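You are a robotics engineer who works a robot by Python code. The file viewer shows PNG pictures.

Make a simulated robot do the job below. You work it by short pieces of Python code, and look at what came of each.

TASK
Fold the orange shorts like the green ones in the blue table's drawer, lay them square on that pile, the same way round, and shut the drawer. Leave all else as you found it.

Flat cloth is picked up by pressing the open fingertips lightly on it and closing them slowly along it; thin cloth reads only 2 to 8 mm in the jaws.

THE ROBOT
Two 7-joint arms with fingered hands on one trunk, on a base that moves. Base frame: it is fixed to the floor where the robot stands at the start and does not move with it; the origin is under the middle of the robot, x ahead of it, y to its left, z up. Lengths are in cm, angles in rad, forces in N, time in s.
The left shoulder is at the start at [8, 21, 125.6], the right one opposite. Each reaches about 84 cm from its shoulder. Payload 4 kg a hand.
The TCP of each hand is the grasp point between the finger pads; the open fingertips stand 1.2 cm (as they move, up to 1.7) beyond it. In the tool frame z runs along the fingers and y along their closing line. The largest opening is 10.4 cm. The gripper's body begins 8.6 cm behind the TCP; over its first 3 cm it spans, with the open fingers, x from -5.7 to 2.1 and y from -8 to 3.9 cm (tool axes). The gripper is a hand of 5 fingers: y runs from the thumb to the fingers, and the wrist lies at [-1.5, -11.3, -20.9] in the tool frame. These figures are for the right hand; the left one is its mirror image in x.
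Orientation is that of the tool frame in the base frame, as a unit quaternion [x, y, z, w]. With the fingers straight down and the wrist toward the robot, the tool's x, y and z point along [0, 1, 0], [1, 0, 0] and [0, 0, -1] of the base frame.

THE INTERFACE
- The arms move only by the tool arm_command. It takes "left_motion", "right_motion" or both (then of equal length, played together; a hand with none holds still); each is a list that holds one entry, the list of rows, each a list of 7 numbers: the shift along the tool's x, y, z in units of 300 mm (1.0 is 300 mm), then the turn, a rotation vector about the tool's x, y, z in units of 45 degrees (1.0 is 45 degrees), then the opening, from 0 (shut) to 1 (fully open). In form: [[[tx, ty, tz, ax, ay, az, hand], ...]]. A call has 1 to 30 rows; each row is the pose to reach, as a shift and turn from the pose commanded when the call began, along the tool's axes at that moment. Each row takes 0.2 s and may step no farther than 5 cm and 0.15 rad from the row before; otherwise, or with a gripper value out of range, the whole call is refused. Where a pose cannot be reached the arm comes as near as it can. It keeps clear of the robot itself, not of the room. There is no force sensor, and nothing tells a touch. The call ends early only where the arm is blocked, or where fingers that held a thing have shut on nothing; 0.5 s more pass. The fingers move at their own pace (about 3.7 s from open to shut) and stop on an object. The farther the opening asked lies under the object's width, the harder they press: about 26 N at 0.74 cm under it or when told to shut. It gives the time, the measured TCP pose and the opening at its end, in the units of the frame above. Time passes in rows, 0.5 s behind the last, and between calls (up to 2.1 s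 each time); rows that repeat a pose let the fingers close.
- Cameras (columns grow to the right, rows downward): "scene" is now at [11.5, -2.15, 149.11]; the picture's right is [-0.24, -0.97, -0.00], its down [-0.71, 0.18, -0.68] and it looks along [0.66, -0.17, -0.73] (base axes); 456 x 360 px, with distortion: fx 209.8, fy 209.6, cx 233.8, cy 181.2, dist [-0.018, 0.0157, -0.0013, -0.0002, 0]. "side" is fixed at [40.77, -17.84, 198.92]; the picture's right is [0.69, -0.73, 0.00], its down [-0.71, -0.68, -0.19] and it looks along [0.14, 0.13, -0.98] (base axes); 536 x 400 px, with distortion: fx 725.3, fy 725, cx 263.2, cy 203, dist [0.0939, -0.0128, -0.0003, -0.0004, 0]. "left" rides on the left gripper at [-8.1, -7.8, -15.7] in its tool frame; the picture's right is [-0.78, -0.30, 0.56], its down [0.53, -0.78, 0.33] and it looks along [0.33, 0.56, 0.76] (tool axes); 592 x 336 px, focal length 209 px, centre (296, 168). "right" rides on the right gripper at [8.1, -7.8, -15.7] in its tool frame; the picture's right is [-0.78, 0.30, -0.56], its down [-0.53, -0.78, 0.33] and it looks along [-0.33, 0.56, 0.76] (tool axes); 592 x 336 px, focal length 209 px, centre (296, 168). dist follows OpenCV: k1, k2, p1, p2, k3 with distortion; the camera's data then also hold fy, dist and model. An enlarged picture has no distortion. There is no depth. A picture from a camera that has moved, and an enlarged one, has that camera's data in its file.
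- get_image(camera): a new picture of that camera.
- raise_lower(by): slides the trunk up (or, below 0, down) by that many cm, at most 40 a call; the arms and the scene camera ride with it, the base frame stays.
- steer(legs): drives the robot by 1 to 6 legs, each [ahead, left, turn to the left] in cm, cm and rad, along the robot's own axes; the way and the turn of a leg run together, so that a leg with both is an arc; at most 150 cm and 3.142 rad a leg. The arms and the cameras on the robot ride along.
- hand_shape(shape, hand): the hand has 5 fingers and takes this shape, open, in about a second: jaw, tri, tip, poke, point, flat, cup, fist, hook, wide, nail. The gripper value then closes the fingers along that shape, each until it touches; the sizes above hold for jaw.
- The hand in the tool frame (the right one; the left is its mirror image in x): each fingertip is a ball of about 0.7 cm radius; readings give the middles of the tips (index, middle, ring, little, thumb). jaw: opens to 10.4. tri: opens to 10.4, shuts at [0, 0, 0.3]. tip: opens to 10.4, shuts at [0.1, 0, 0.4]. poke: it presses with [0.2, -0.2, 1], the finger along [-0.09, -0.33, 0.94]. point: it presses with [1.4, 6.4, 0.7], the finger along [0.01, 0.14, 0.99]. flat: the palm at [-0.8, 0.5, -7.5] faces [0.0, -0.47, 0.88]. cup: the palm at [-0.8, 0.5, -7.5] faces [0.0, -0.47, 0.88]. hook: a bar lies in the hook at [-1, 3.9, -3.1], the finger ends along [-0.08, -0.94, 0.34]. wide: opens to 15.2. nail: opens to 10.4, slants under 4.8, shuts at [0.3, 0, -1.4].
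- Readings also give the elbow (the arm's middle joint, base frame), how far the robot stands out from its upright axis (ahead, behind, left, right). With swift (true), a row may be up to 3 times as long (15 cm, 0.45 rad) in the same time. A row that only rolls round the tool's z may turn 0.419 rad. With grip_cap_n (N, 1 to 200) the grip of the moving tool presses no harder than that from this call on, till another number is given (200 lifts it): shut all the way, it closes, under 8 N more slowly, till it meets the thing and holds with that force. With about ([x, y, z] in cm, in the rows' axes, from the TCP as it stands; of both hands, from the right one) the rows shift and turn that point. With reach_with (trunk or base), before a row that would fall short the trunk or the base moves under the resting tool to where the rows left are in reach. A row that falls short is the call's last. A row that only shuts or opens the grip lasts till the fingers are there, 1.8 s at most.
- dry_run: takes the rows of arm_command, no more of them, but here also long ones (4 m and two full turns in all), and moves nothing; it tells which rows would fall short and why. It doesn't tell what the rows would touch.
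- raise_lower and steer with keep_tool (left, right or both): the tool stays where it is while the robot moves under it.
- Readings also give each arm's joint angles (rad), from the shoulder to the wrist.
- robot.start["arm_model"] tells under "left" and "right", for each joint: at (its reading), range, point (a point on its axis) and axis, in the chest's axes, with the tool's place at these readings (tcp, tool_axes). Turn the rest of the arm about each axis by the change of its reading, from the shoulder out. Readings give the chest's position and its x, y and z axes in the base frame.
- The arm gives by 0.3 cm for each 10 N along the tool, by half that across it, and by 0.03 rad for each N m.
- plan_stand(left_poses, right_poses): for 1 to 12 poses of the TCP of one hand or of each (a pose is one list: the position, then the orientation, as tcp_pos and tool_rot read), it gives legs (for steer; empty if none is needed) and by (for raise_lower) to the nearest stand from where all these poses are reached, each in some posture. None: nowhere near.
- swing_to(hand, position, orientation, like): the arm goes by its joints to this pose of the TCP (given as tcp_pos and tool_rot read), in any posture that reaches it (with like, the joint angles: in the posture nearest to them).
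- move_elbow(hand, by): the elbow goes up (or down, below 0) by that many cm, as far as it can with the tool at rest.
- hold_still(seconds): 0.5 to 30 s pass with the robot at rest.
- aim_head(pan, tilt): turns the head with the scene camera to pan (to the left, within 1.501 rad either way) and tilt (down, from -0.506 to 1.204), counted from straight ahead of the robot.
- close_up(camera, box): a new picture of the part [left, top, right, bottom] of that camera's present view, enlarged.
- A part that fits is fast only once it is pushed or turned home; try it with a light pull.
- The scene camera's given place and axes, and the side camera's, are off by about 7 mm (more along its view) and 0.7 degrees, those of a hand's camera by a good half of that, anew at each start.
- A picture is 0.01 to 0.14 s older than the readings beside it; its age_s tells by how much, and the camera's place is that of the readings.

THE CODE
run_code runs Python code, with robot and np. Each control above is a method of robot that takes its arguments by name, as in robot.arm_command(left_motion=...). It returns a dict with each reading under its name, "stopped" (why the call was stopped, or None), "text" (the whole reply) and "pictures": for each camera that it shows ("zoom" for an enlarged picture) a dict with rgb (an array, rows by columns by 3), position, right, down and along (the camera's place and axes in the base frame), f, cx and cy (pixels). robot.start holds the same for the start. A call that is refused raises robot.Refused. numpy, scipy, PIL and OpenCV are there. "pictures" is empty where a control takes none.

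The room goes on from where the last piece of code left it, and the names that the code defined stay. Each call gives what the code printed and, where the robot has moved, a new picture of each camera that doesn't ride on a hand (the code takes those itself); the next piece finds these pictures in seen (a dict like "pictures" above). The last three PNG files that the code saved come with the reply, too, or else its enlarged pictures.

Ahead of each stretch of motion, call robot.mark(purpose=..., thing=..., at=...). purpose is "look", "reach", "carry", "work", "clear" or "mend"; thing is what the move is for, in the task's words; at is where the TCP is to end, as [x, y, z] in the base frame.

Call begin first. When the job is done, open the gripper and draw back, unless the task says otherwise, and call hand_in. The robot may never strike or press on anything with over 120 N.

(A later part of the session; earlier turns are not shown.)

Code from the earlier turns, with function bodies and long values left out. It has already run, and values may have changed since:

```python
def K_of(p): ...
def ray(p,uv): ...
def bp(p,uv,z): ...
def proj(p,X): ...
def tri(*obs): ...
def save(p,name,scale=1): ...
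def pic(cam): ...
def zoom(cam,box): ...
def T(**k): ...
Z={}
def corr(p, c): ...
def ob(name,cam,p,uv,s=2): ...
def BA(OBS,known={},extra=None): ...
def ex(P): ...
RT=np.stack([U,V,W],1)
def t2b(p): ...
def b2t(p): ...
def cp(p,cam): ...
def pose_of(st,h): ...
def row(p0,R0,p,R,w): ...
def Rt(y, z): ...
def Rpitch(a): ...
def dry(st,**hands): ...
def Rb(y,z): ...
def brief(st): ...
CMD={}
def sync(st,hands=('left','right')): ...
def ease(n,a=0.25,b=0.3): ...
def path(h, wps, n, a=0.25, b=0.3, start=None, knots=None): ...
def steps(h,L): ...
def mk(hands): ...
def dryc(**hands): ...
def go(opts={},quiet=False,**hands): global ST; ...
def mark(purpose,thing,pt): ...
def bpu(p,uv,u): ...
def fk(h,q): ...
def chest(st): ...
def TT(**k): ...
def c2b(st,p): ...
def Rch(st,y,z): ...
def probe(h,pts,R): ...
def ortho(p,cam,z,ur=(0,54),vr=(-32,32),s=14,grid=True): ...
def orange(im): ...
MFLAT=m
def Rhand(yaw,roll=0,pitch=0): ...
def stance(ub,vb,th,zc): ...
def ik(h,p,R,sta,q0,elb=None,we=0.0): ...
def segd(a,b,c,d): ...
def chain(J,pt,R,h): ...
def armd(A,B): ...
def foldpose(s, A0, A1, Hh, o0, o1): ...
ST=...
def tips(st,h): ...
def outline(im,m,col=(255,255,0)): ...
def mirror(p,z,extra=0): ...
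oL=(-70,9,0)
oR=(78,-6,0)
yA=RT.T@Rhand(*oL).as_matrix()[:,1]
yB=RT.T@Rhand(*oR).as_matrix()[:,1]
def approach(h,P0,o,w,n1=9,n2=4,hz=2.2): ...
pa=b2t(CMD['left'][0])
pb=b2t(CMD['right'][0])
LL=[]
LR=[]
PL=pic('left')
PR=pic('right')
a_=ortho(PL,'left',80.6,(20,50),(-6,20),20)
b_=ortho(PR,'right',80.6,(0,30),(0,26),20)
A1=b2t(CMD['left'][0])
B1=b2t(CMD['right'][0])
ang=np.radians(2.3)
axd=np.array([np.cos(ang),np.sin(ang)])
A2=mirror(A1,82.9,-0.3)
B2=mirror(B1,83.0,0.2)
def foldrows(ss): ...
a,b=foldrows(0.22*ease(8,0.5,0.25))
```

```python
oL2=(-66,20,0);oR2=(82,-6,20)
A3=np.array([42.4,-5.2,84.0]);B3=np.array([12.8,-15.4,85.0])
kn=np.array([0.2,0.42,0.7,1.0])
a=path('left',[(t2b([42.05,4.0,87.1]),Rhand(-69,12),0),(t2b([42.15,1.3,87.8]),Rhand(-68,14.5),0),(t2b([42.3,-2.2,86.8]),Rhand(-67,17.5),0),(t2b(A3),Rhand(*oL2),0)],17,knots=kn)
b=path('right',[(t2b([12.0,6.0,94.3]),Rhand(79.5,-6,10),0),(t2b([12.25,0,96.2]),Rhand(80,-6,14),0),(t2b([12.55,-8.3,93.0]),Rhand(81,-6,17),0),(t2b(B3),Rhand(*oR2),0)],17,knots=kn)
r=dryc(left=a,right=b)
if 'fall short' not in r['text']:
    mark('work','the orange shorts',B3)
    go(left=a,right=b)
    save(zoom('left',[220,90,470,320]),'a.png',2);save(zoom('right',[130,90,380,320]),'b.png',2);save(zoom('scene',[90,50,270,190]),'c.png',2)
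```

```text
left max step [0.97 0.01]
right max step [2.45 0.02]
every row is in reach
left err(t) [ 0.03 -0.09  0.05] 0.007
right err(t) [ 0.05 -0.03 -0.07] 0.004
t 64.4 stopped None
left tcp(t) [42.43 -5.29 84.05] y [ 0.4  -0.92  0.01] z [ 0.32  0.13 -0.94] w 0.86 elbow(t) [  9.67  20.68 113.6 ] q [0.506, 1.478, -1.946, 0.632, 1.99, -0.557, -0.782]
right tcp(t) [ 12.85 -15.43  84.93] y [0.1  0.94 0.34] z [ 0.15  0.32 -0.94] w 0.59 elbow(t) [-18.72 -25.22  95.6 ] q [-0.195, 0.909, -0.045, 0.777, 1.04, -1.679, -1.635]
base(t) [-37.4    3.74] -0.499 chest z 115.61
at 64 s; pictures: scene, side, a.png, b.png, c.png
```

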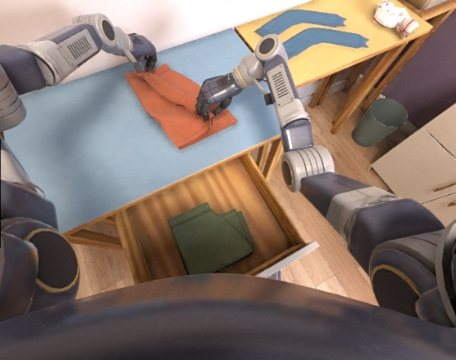

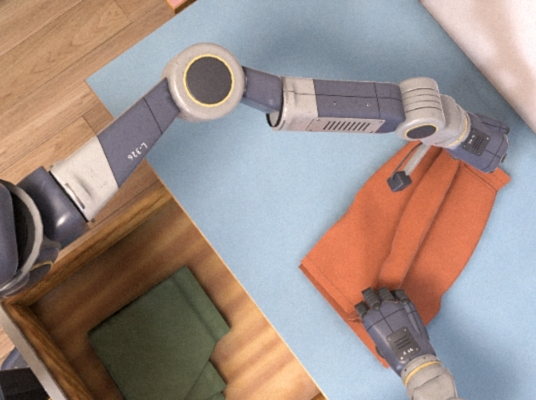

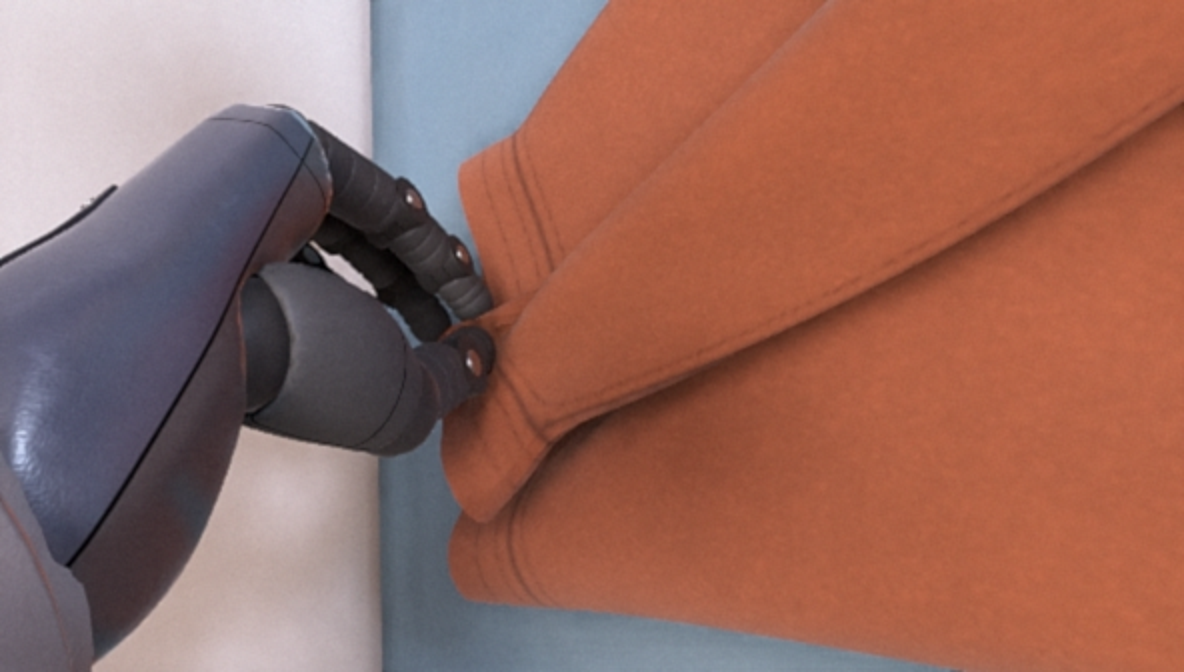

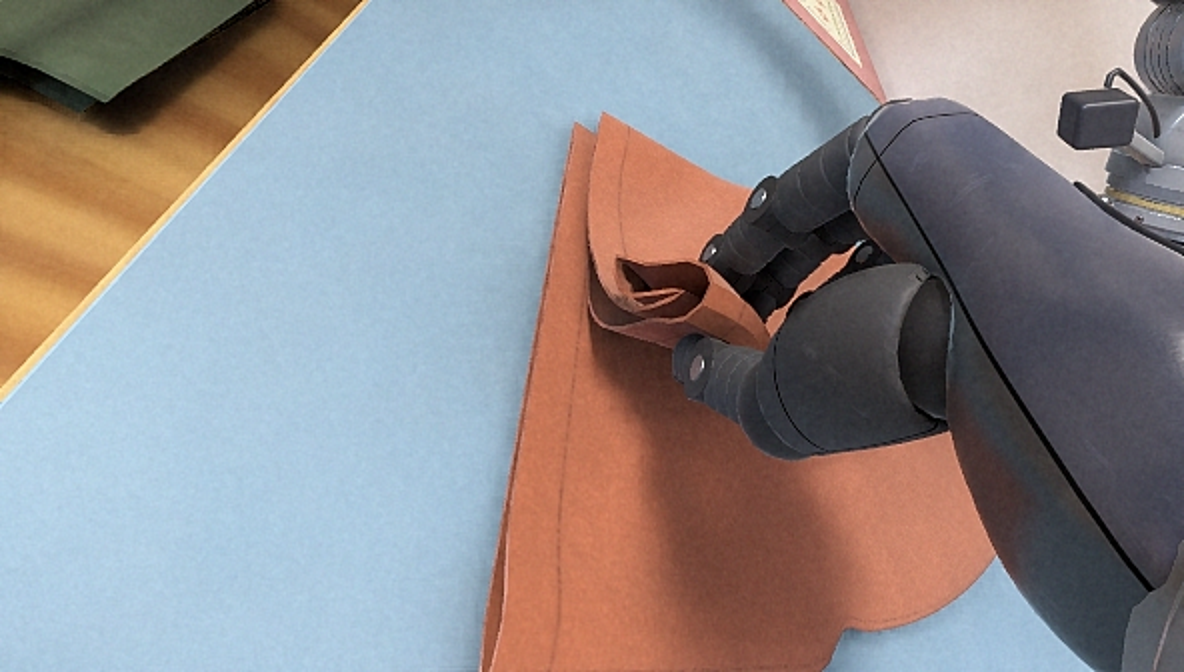

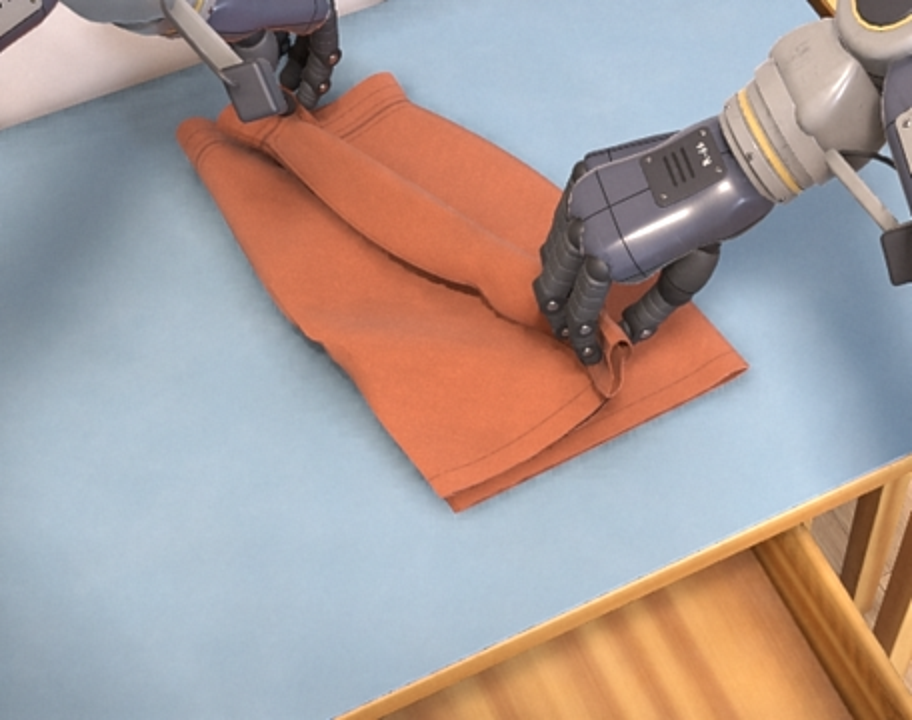

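```python
n1=6
a=[(t2b(A3+[0,-0.5*(i+1)/n1,0]),Rhand(*oL2),0.6+0.65*(i+1)) for i in range(n1)]
b=[(t2b(B3+[0,-1.0*(i+1)/n1,0]),Rhand(*oR2),0.6+0.65*(i+1)) for i in range(n1)]
a+=path('left',[(t2b([41.5,-7,88]),Rhand(-64,20),5.5),(t2b([37,-6,93]),Rhand(-58,14),6.5)],8,start=a[-1])
b+=path('right',[(t2b([12.8,-19,88.5]),Rhand(80,-6,17),5.5),(t2b([13,-24,93]),Rhand(72,-6,8),6.5)],8,start=b[-1])
r=dryc(left=a,right=b)
if 'fall short' not in r['text']:
    mark('clear','the orange shorts',[13,-24,93])
    go(left=a,right=b)
    PL=pic('left');PR=pic('right')
    save(PL,'a.png',2);save(PR,'b.png',2);save(zoom('scene',[90,50,270,190]),'c.png',2)
```

```text
left max step [1.71 0.04]
right max step [1.7  0.05]
every row is in reach
left err(t) [0.01 0.03 0.01] 0.007
right err(t) [ 0.01 -0.01 -0.  ] 0.004
t 68.2 stopped None
left tcp(t) [37.01 -5.97 93.01] y [ 0.53 -0.85 -0.  ] z [ 0.21  0.13 -0.97] w 6.55 elbow(t) [  8.4   23.01 123.4 ] q [0.59, 1.803, -2.093, 1.007, 1.976, -0.595, -0.269]
right tcp(t) [ 13.01 -24.01  93.  ] y [0.29 0.95 0.14] z [ 0.14  0.1  -0.98] w 6.44 elbow(t) [-17.49 -28.57  98.6 ] q [-0.08, 1.037, -0.087, 0.948, 0.899, -1.798, -1.365]
base(t) [-37.4    3.74] -0.499 chest z 115.54
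at 68 s; pictures: scene, side, a.png, b.png, c.png
```

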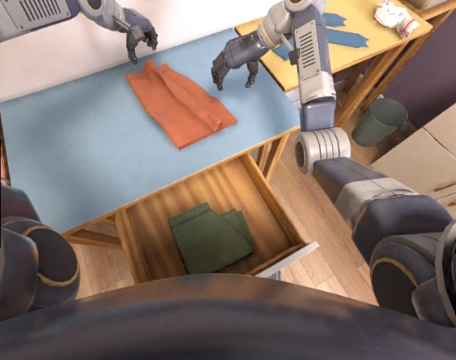

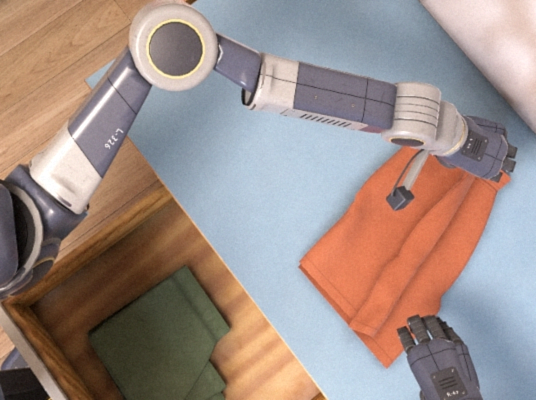

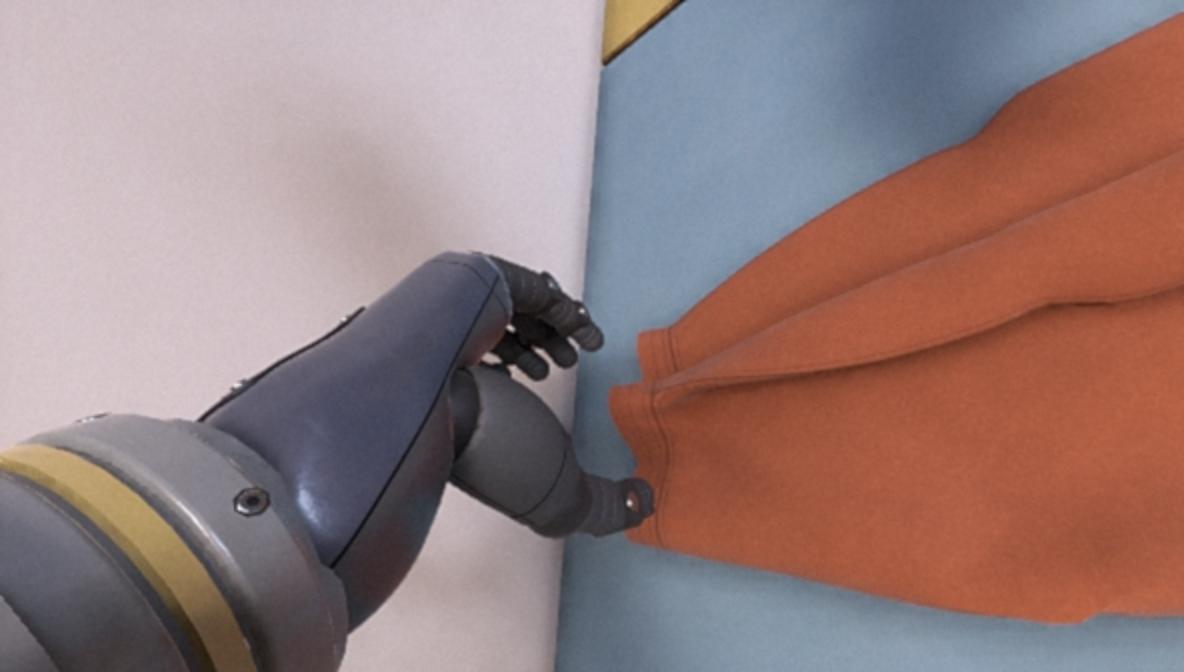

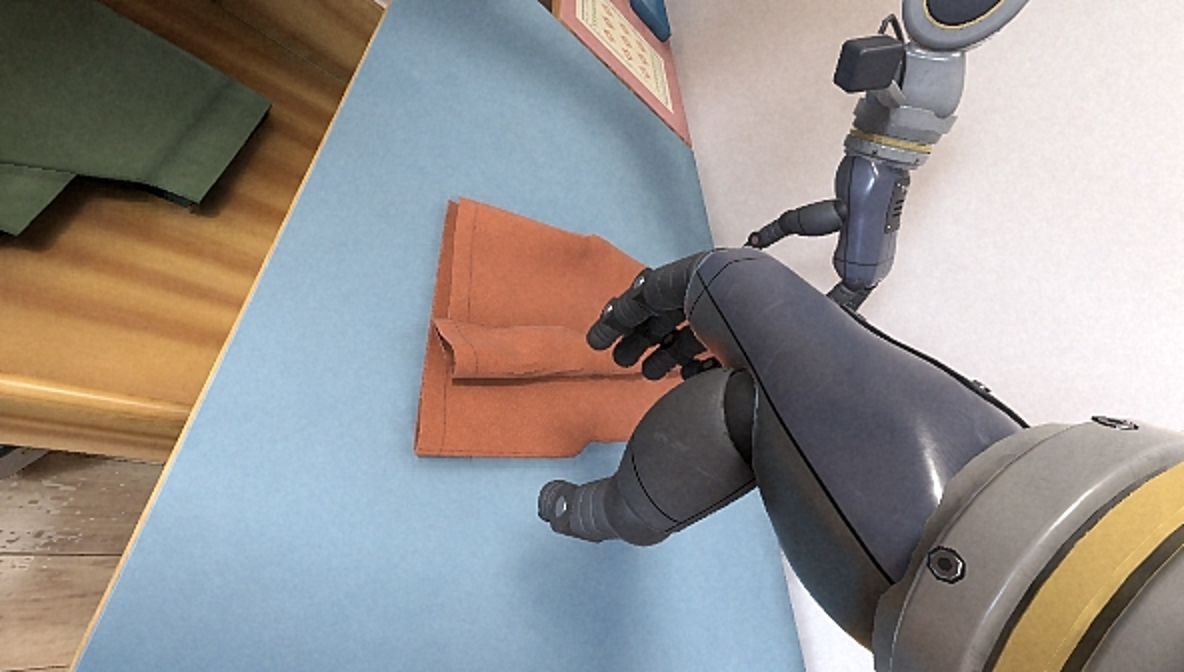

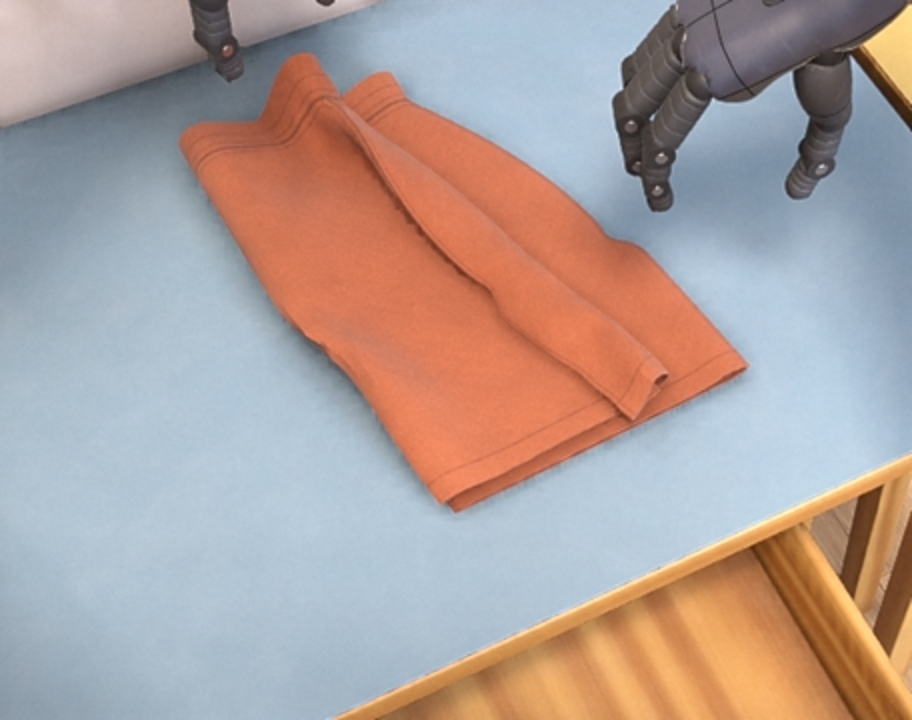

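```python
Z['p4']=zoom('side',[270,110,536,385]);Z['p4s']=zoom('scene',[110,52,250,160])
save(np.hstack([ortho(Z['p4'],'side',81.3,(4,50),(-28,6),16),ortho(Z['p4s'],'scene',81.3,(4,50),(-28,6),16)]),'a.png')
Z['p4r']=zoom('right',[195,130,345,240]);save(Z['p4r'],'b.png',2)
Z['p4l']=zoom('left',[290,80,592,260]);save(Z['p4l'],'c.png',2)
```

```text
at 68 s; pictures: a.png, b.png, c.png
```

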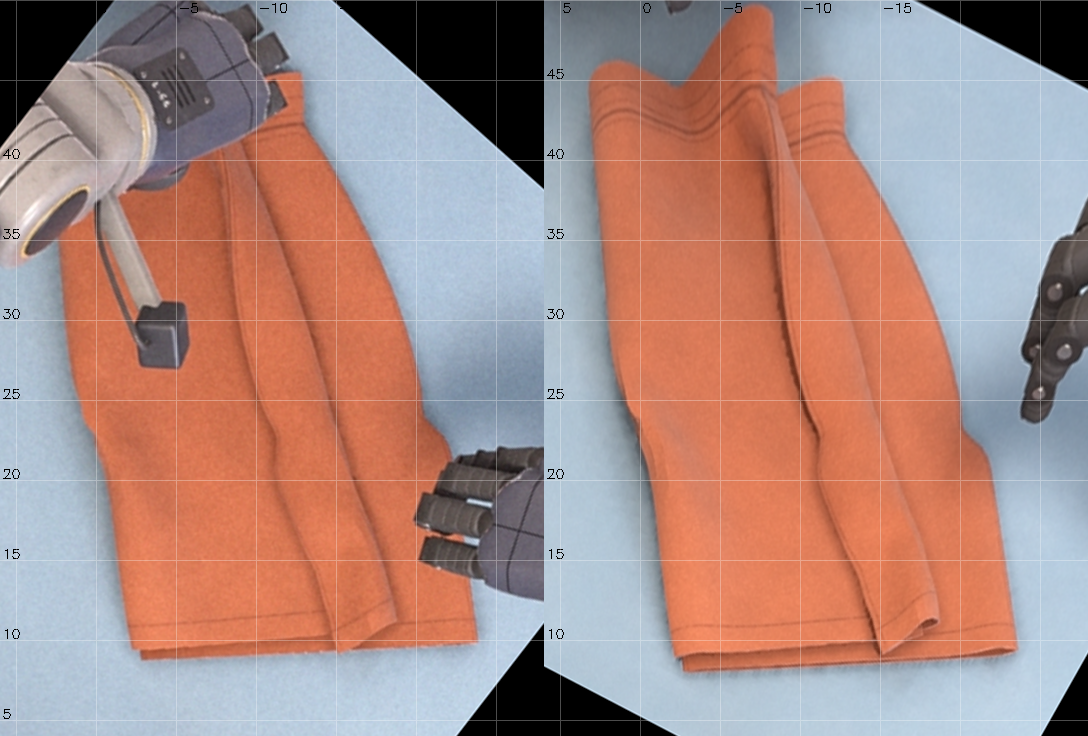

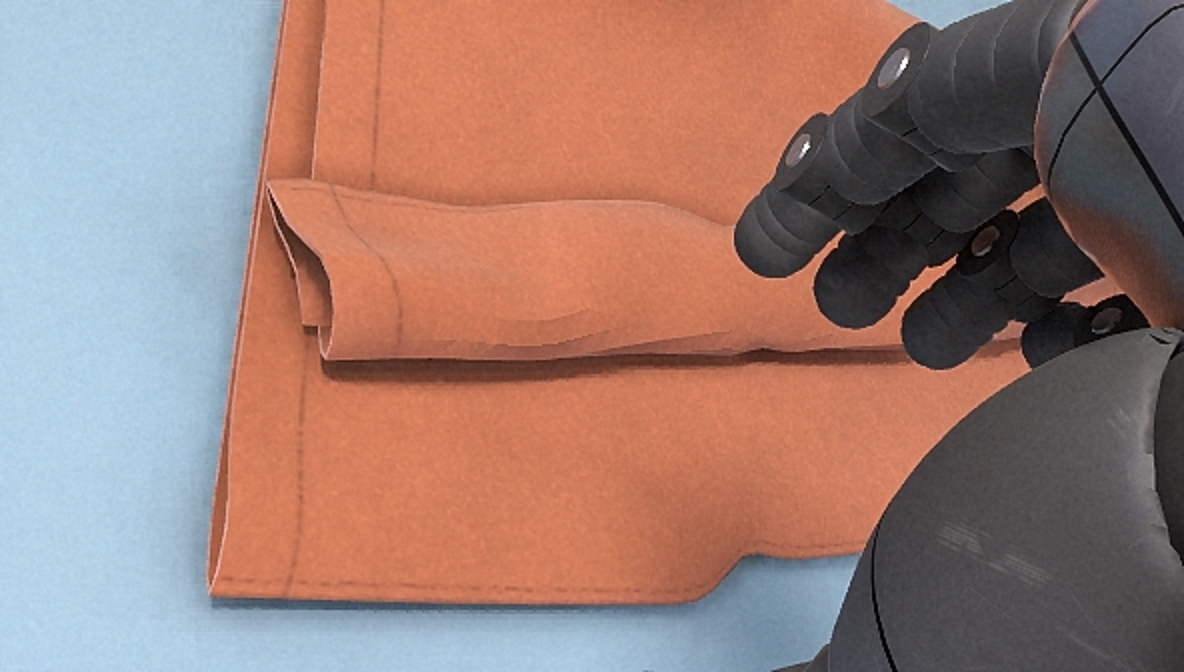

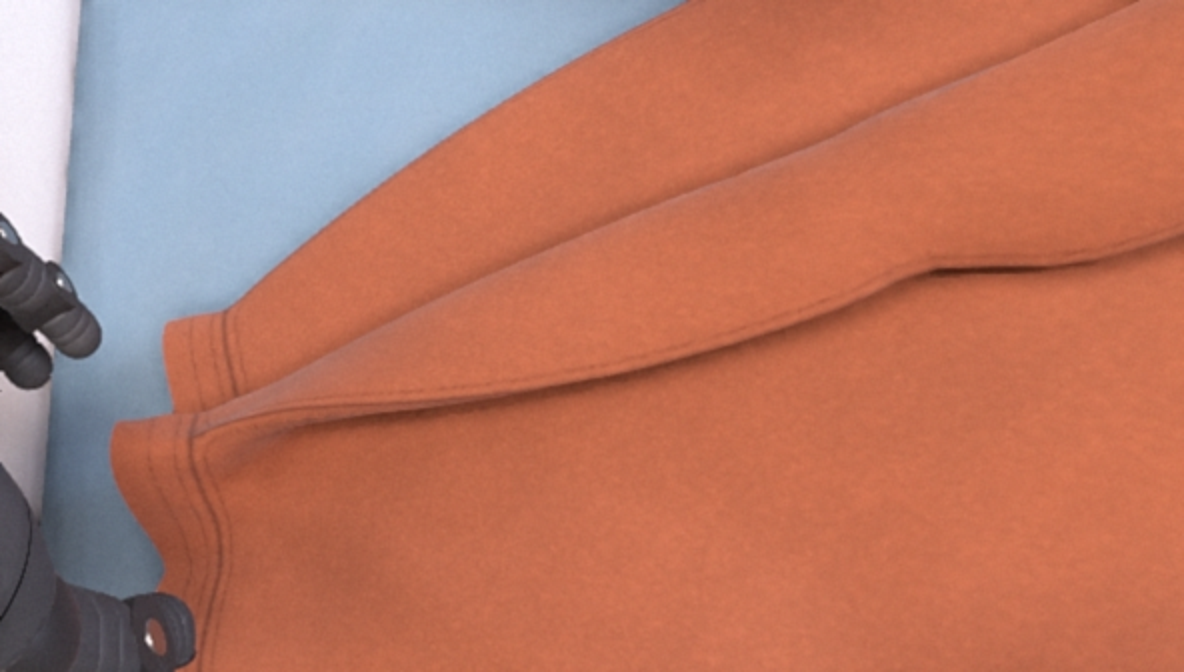

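```python
def o2px(p,cam,uv,z): return proj(cp(p,cam),t2b([uv[0],uv[1],z]))[0]
def T2(*obs):
    X,res=tri(*[(cp(p,c),np.array(uv,float)) for p,c,uv in obs]);return b2t(X),res
sd=Z['p4']
print('hem corner',T2((sd,'side',o2px(sd,'side',(9.3,-15.4),81.3)),(Z['p4r'],'right',(268/2,182/2))))
print('notch',T2((sd,'side',o2px(sd,'side',(22.7,-11.15),81.3)),(Z['p4l'],'left',(932/2,268/2))))
print('roll hem',T2((sd,'side',o2px(sd,'side',(11.1,-18.8),81.3)),(Z['p4r'],'right',(327/2,358/2))))
print('waist corner',T2((Z['p4s'],'scene',o2px(Z['p4s'],'scene',(44.6,-7.6),81.3)),(Z['p4l'],'left',(195/2,436/2))))
def tipTCP(tip,o,loc):
    return np.array(tip,float)-RT.T@Rhand(*o).apply(loc)
oS=(88,-3,-10);WS=7.5;loc=[-0.25,WS/2+0.7,0.37]
S_0=tipTCP([18.0,-9.2,81.55],oS,loc);S_1=tipTCP([20.3,-21.5,81.55],oS,loc);print(S_0,S_1)
b=path('right',[(t2b(S_0+[-1,-2.5,6]),Rhand(84,-4,-5),WS),(t2b(S_0+[0,0.3,1.5]),Rhand(*oS),WS),(t2b(S_0),Rhand(*oS),WS)],10,b=0.4)
b+=path('right',[(t2b(S_1),Rhand(*oS),WS),(t2b(S_1+[0,-3,3]),Rhand(84,-3,-5),WS)],16,start=b[-1],a=0.15,b=0.15)
r=dryc(right=b)
```

```text
hem corner (array([  9.22, -15.36,  81.89]), [0.01, 0.01])
notch (array([ 22.47, -11.13,  82.32]), [0.01, 0.01])
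roll hem (array([ 11.15, -18.82,  81.64]), [0.1, 0.1])
waist corner (array([40.87, -7.36, 84.14]), [0.06, 0.06])
[ 17.54 -13.5   82.67] [ 19.84 -25.8   82.67]
right max step [2.25 0.06]
right hand would fall short: row 15, 16, 17, 18, 19, 20, 21, 22, 23, 24, 25, 26 (row 15: joint 4 at its end (1 is at the shoulder); short by 0.8 cm and 0.0 rad; no clear posture reaches the last pose from here; it does with the base 10.0 cm ahead and 0.0 to the left; it does with the tool turned by [-0.14, -0.506, 0.052] rad about the base axes; with reach_with the robot looks for a place from which the rows are in reach)
at 68 s; pictures: scene, side
```

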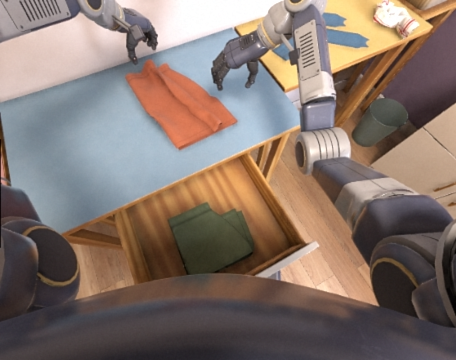

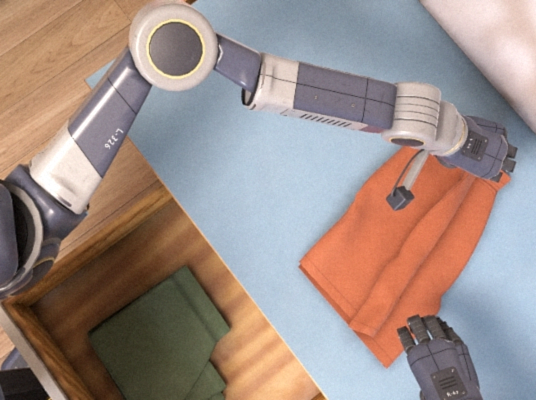

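```python
oS=(77,-5,-10)
S_0=tipTCP([15.8,-10.0,81.55],oS,loc);S_1=tipTCP([17.3,-22.0,81.5],(72,-6,-10),loc);print(S_0,S_1)
b=path('right',[(t2b(S_0+[-0.5,-2.5,6]),Rhand(75,-5,-4),WS),(t2b(S_0+[0,0.3,1.5]),Rhand(*oS),WS),(t2b(S_0),Rhand(*oS),WS)],10,b=0.4)
b+=path('right',[(t2b(S_1),Rhand(72,-6,-10),WS),(t2b(S_1+[-0.5,-2.5,2.5]),Rhand(68,-6,-6),WS),(t2b(S_1+[-2,-2.5,8]),Rhand(58,-6,0),WS)],19,start=b[-1],a=0.15,b=0.15,knots=[0.68,0.82,1.0])
r=dryc(right=b)
if 'fall short' not in r['text']:
    mark('mend',"the orange shorts' turned-back side edge",S_1)
    go(right=b)
    PL=pic('left');PR=pic('right')
    save(PL,'a.png',2);save(PR,'b.png',2);save(zoom('scene',[90,50,270,190]),'c.png',2)
```

```text
[ 14.49 -14.13  82.66] [ 15.62 -25.99  82.6 ]
right max step [2.07 0.06]
every row is in reach
right err(t) [-0.04  0.02 -0.05] 0.005
t 74.5 stopped None
left tcp(t) [36.97 -6.   93.  ] y [ 0.53 -0.85 -0.  ] z [ 0.21  0.13 -0.97] w 6.55 elbow(t) [  8.4   23.01 123.5 ] q [0.59, 1.805, -2.094, 1.011, 1.974, -0.595, -0.265]
right tcp(t) [ 13.58 -28.47  90.55] y [0.53 0.85 0.  ] z [ 0.09 -0.05 -0.99] w 7.49 elbow(t) [-18.59 -29.35  97.7 ] q [-0.04, 1.0, -0.136, 0.998, 0.735, -1.698, -1.206]
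base(t) [-37.4    3.74] -0.499 chest z 115.54
at 74 s; pictures: scene, side, a.png, b.png, c.png
```

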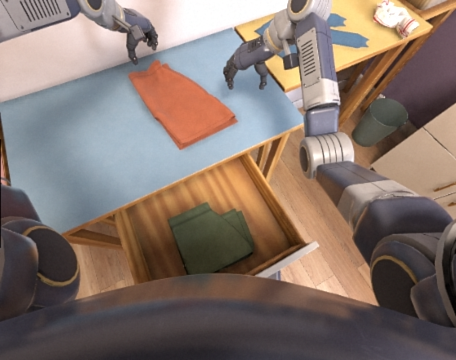

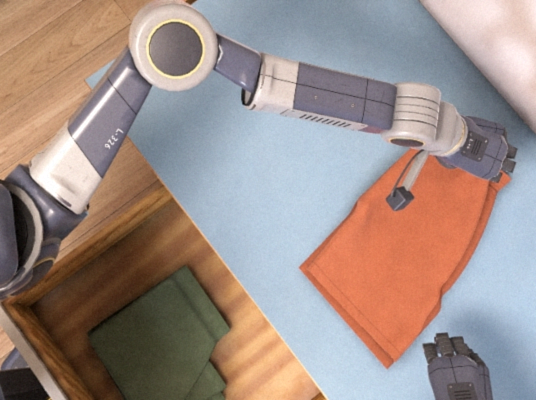

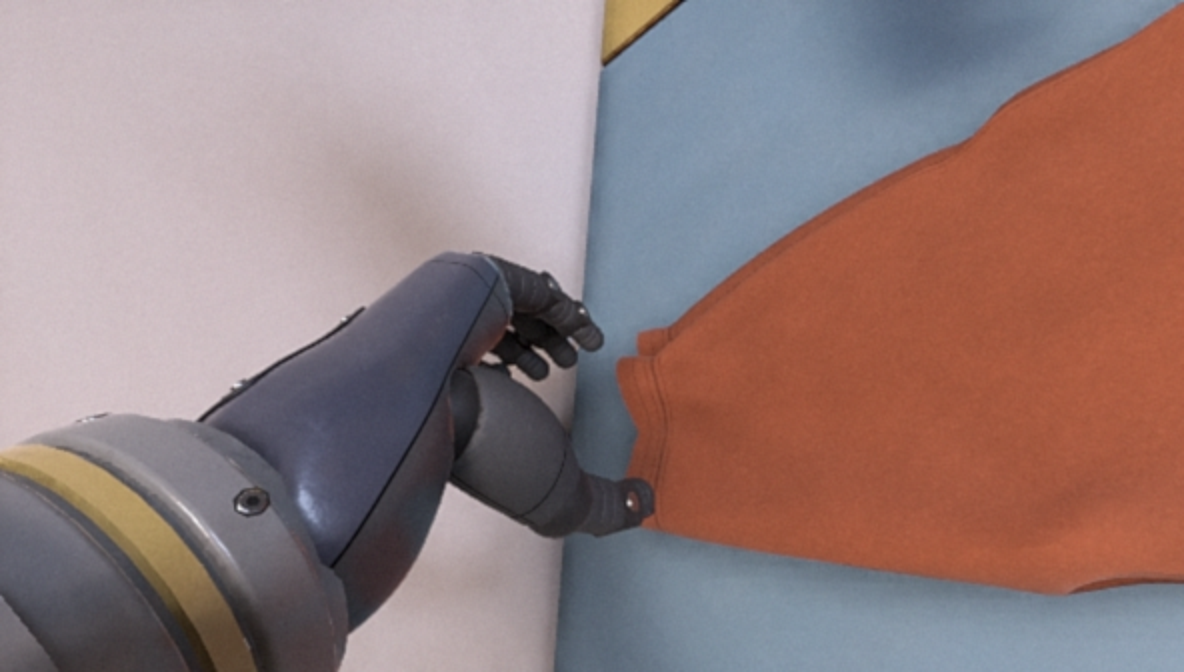

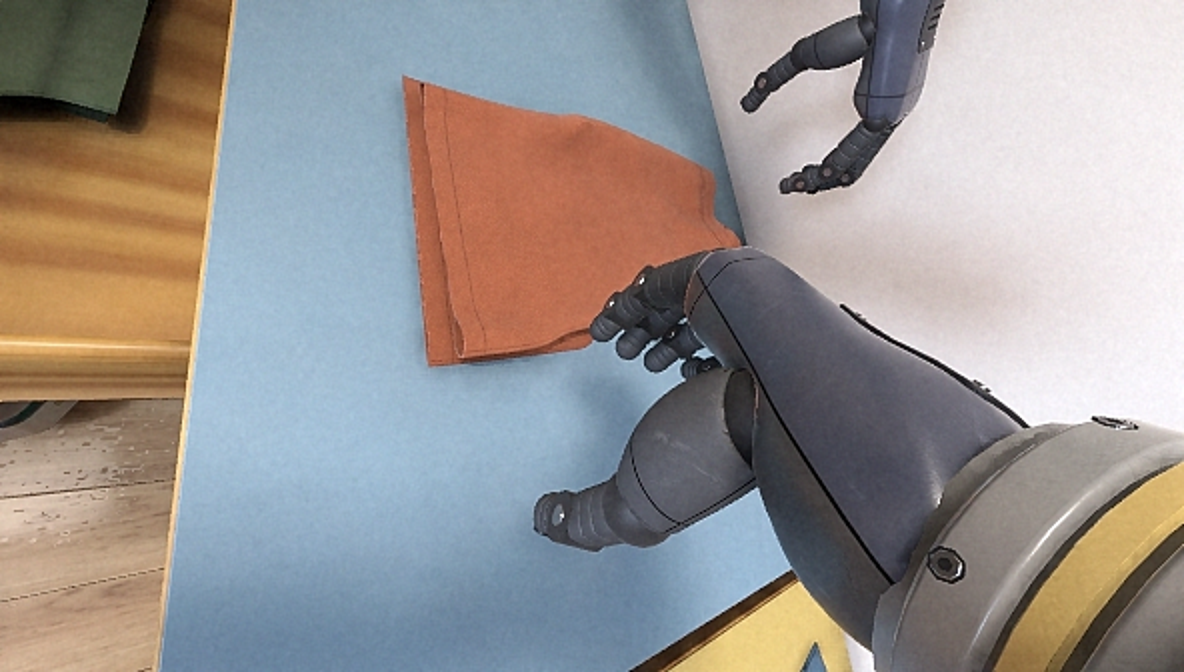

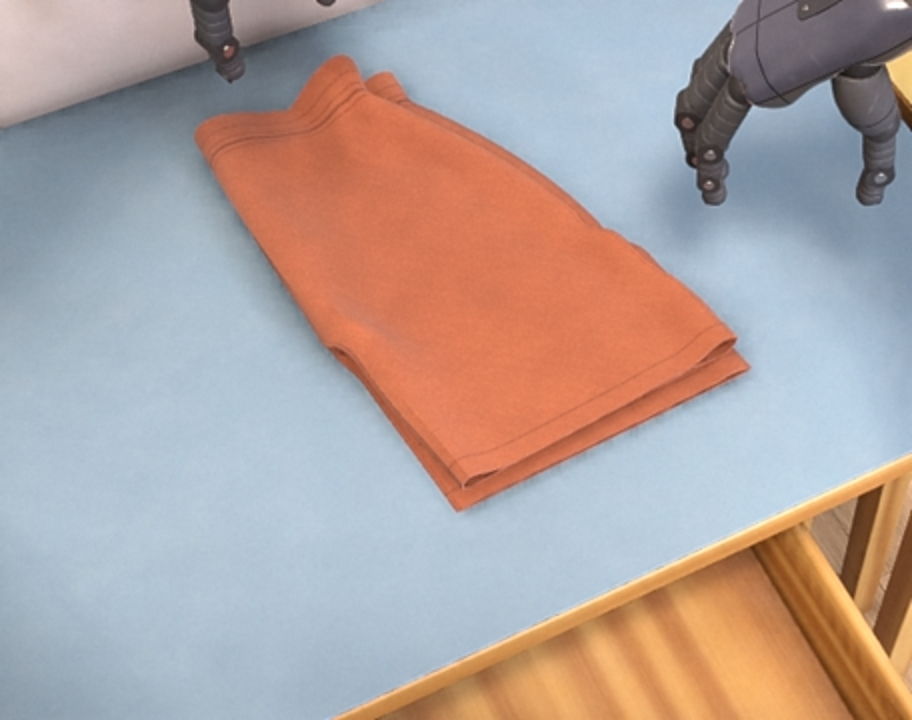

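```python
Z['p5']=zoom('side',[270,110,536,385]);Z['p5s']=zoom('scene',[110,52,250,160]);Z['p5l']=pic('left');Z['p5r']=pic('right')
save(np.hstack([ortho(Z['p5'],'side',81.0,(4,50),(-28,6),16),ortho(Z['p5s'],'scene',81.0,(4,50),(-28,6),16)]),'a.png')
save(np.hstack([ortho(Z['p5l'],'left',81.0,(4,50),(-28,6),16),ortho(Z['p5r'],'right',81.0,(4,50),(-28,6),16)]),'b.png')
save(zoom('scene',[120,52,180,100]),'c.png',2)
```

```text
at 74 s; pictures: a.png, b.png, c.png
```

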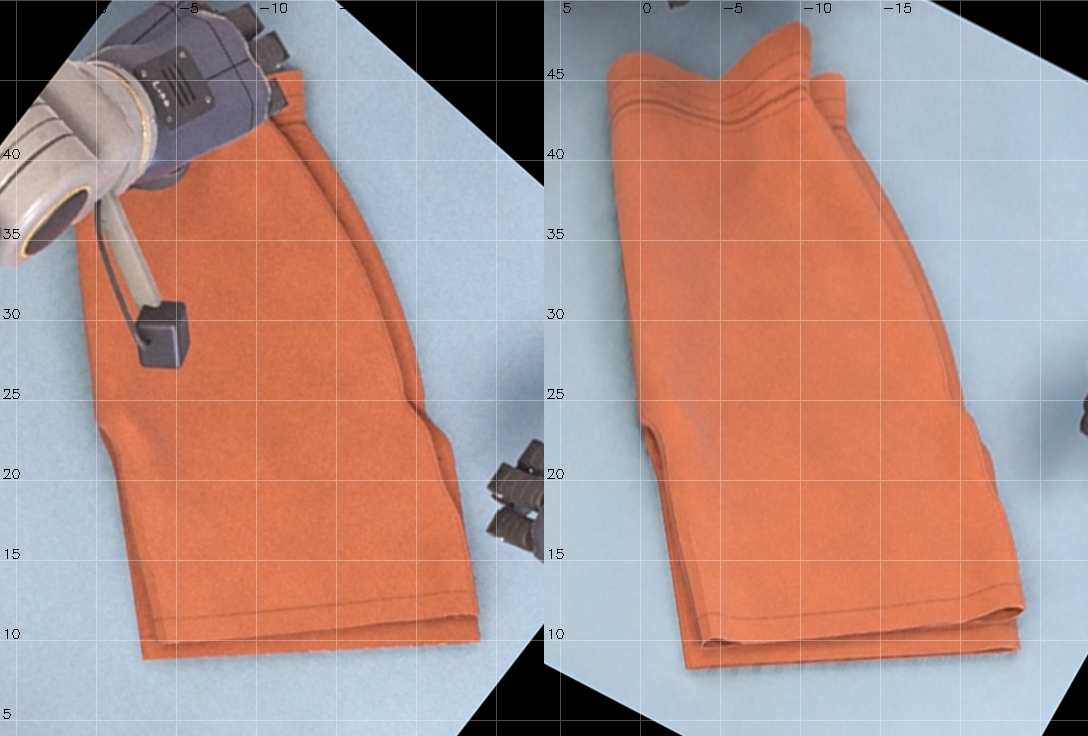

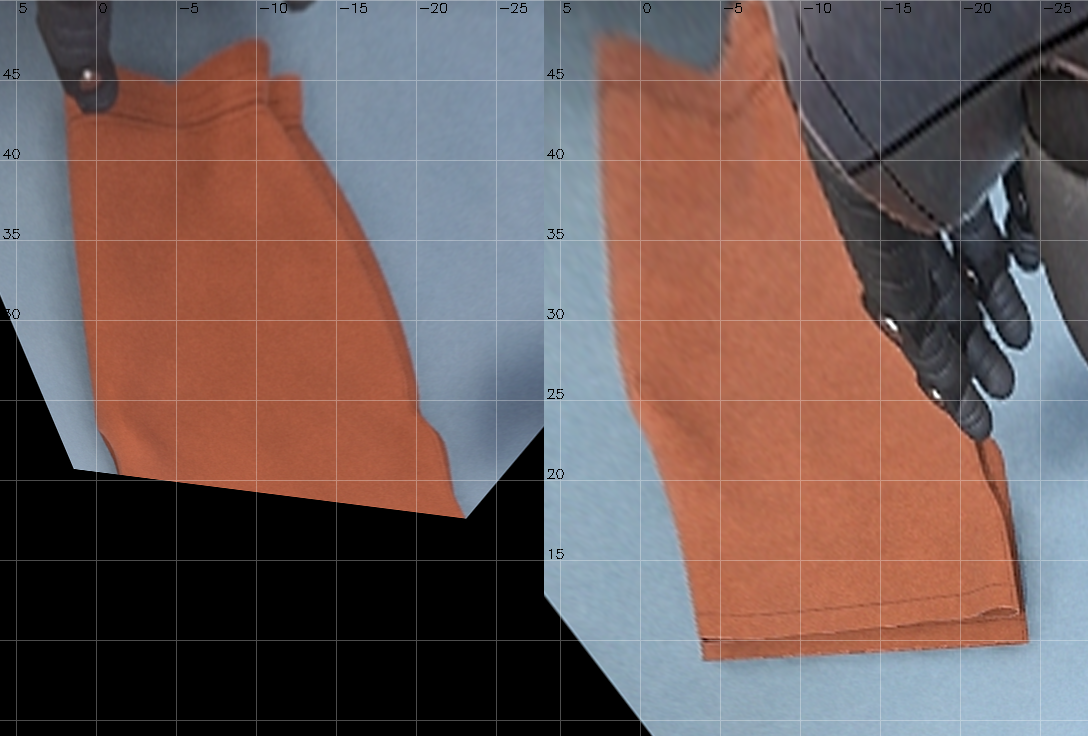

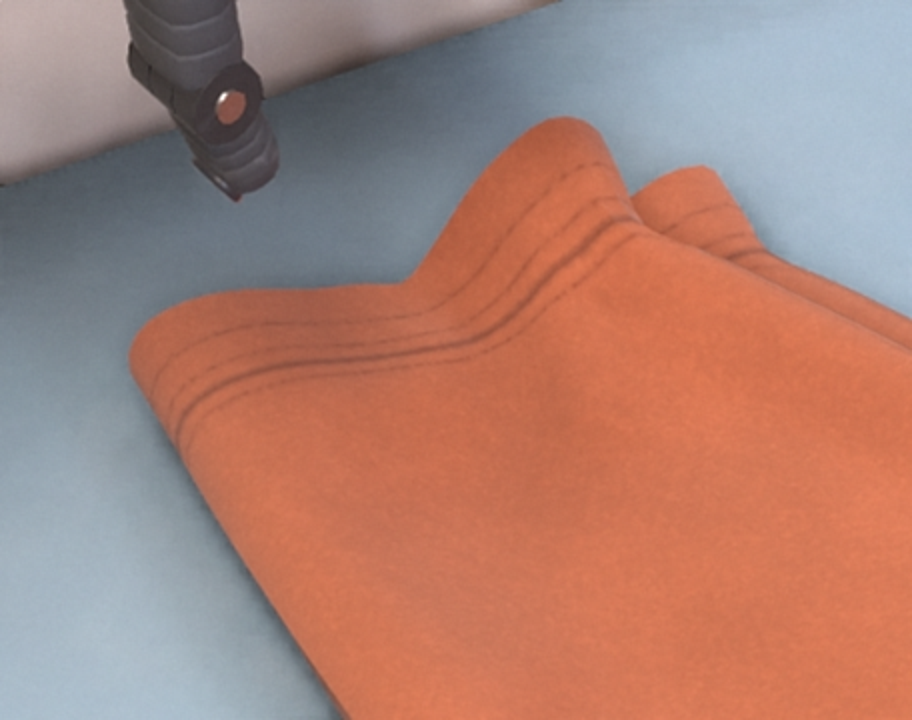

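```python
def campos(p,R,h): return p+RT.T@R.apply([-8.1 if h=='left' else 8.1,-7.8,-15.7])
oL=(3.5,-15,2);oR=(15,10,1.5)
for o,h in((oL,'left'),(oR,'right')):
    T_=np.array([[0.6,4.2,0.35],[-1.1,4.2,0.38],[-2.8,4.3,0],[-4.3,4.4,-1.2],[0,-4.2,0.28]])*([-1,1,1] if h=='left' else 1)
    print(h,(RT.T@Rhand(*o).apply(T_).T).T)
C0=np.array([23.9,-2.9,81.7]);D0=np.array([24.7,-17.1,81.7])
print(campos(C0,Rhand(*oL),'left'),campos(D0,Rhand(*oR),'right'))
sta=stance(-49,-4.5,0,115.6)
qL=np.array([0.3,1.2,-1.0,0.6,1.0,-0.8,-0.5]);qR=np.array(ST['right_joint angles'])
for d in ([0,0,0],[-3,10.4,20],[-24,10.4,4],[-34,10.4,-6],[-48.3,10.4,-10.5]):
    pl=C0+d;pr=D0+d
    qL,eL,JL,mL=ik('left',t2b(pl),Rhand(*oL),sta,qL,t2b([-35,35,85]),0.03);qR,eR,JR,mR=ik('right',t2b(pr),Rhand(*oR),sta,qR,t2b([-35,-45,85]),0.03)
    print(d,'L',qL,round(eL,2),JL[3],JL[5],round(mL,2));print('     R',qR,round(eR,2),JR[3],JR[5],round(mR,2),'d',round(armd(chain(JL,pl,Rhand(*oL),'left'),chain(JR,pr,Rhand(*oR),'right')),1))
```

```text
left [[ 4.24 -0.37 -0.04]
 [ 4.14  1.26 -0.51]
 [ 4.12  3.   -0.58]
 [ 4.07  4.76  0.19]
 [-4.17 -0.37 -0.41]]
right [[ 3.9   1.7  -0.13]
 [ 4.33  0.09 -0.46]
 [ 4.87 -1.57 -0.38]
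 [ 5.37 -3.18  0.55]
 [-4.07 -1.02 -0.38]]
[15.81 -7.24 98.69] [ 15.4  -14.12  98.36]
[0, 0, 0] L [-0.06  1.07 -0.66  0.6   0.42 -0.85  0.62] 0.05 [-15.65  16.21  99.74] [ 11.39   3.13 101.12] 0.56
     R [ 0.14  1.13 -0.65  0.48  0.85 -0.88 -0.17] 0.06 [-15.15 -30.36 101.42] [ 14.45 -25.07 101.73] 0.44 d 14.2
[-3, 10.4, 20] L [ 0.22  1.23 -0.58  1.05  0.57 -1.4   0.51] 0.04 [-14.29  23.6  104.15] [  8.41  13.52 121.11] 0.61
     R [ 0.01  1.36 -0.6   0.77  0.68 -1.31  0.23] 0.05 [-12.2  -26.96 107.8 ] [ 11.47 -14.69 121.71] 0.7 d 14.2
[-24, 10.4, 4] L [ 0.9   0.59 -1.29  1.94  0.37 -1.36  0.78] 0.01 [-32.55  30.45  90.38] [-12.56  13.51 105.13] 0.63
     R [ 0.47  0.66 -1.1   1.77  0.42 -1.36  0.61] 0.02 [-26.26 -35.11  91.39] [ -9.5  -14.68 105.73] 0.64 d 14.2
[-34, 10.4, -6] L [-1.59 -0.66  0.9   2.04  0.07 -1.    1.09] 0.01 [-42.39  35.95  92.66] [-22.55  13.49  95.14] 0.28
     R [-1.87 -0.28  1.2   1.91  0.08 -1.13  0.57] 0.04 [-40.28 -34.63  87.01] [-19.52 -14.69  95.72] 0.0 d 14.2
[-48.3, 10.4, -10.5] L [-1.73 -0.96  0.21  2.13 -0.6  -1.1   2.03] 0.02 [-37.51  42.03 100.04] [-36.86  13.47  90.63] 0.14
     R [-1.83 -0.65  0.43  2.05 -0.37 -1.11  1.43] 0.01 [-37.03 -44.52  92.76] [-33.78 -14.66  91.24] 0.04 d 14.2
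at 74 s; pictures: none, as the robot has not moved
```

```python
mark('reach','the halved orange shorts',[24.7,-17.1,81.7])
ST=robot.steer(legs=[[-9.4,-10.9,0.499]]);brief(ST);sync(ST);print(b2t(ST['chest position']))
Z['p6']=zoom('side',[270,110,536,385]);Z['p6s']=zoom('scene',[215,45,325,135])
save(np.hstack([ortho(Z['p6'],'side',81.0,(4,50),(-28,6),16),ortho(Z['p6s'],'scene',81.0,(4,50),(-28,6),16)]),'a.png')
save(pic('right'),'b.png',2);save(pic('left'),'c.png',2)
```

```text
t 76.7 stopped None
left tcp(t) [20.9  22.48 93.07] y [ 0.87 -0.5  -0.  ] z [ 0.12  0.22 -0.97] w 6.55 elbow(t) [-17.94  34.3  123.5 ] q [0.59, 1.805, -2.094, 1.012, 1.974, -0.593, -0.265]
right tcp(t) [11.11 -8.47 90.58] y [ 0.06  1.   -0.  ] z [ 0.1  -0.01 -0.99] w 7.49 elbow(t) [-16.6  -24.59  97.7 ] q [-0.04, 1.0, -0.136, 0.998, 0.735, -1.698, -1.206]
base(t) [-48.95  -4.2 ] 0.004 chest z 115.54
[-48.55  -4.33 115.54]
at 77 s; pictures: scene, side, a.png, b.png, c.png
```

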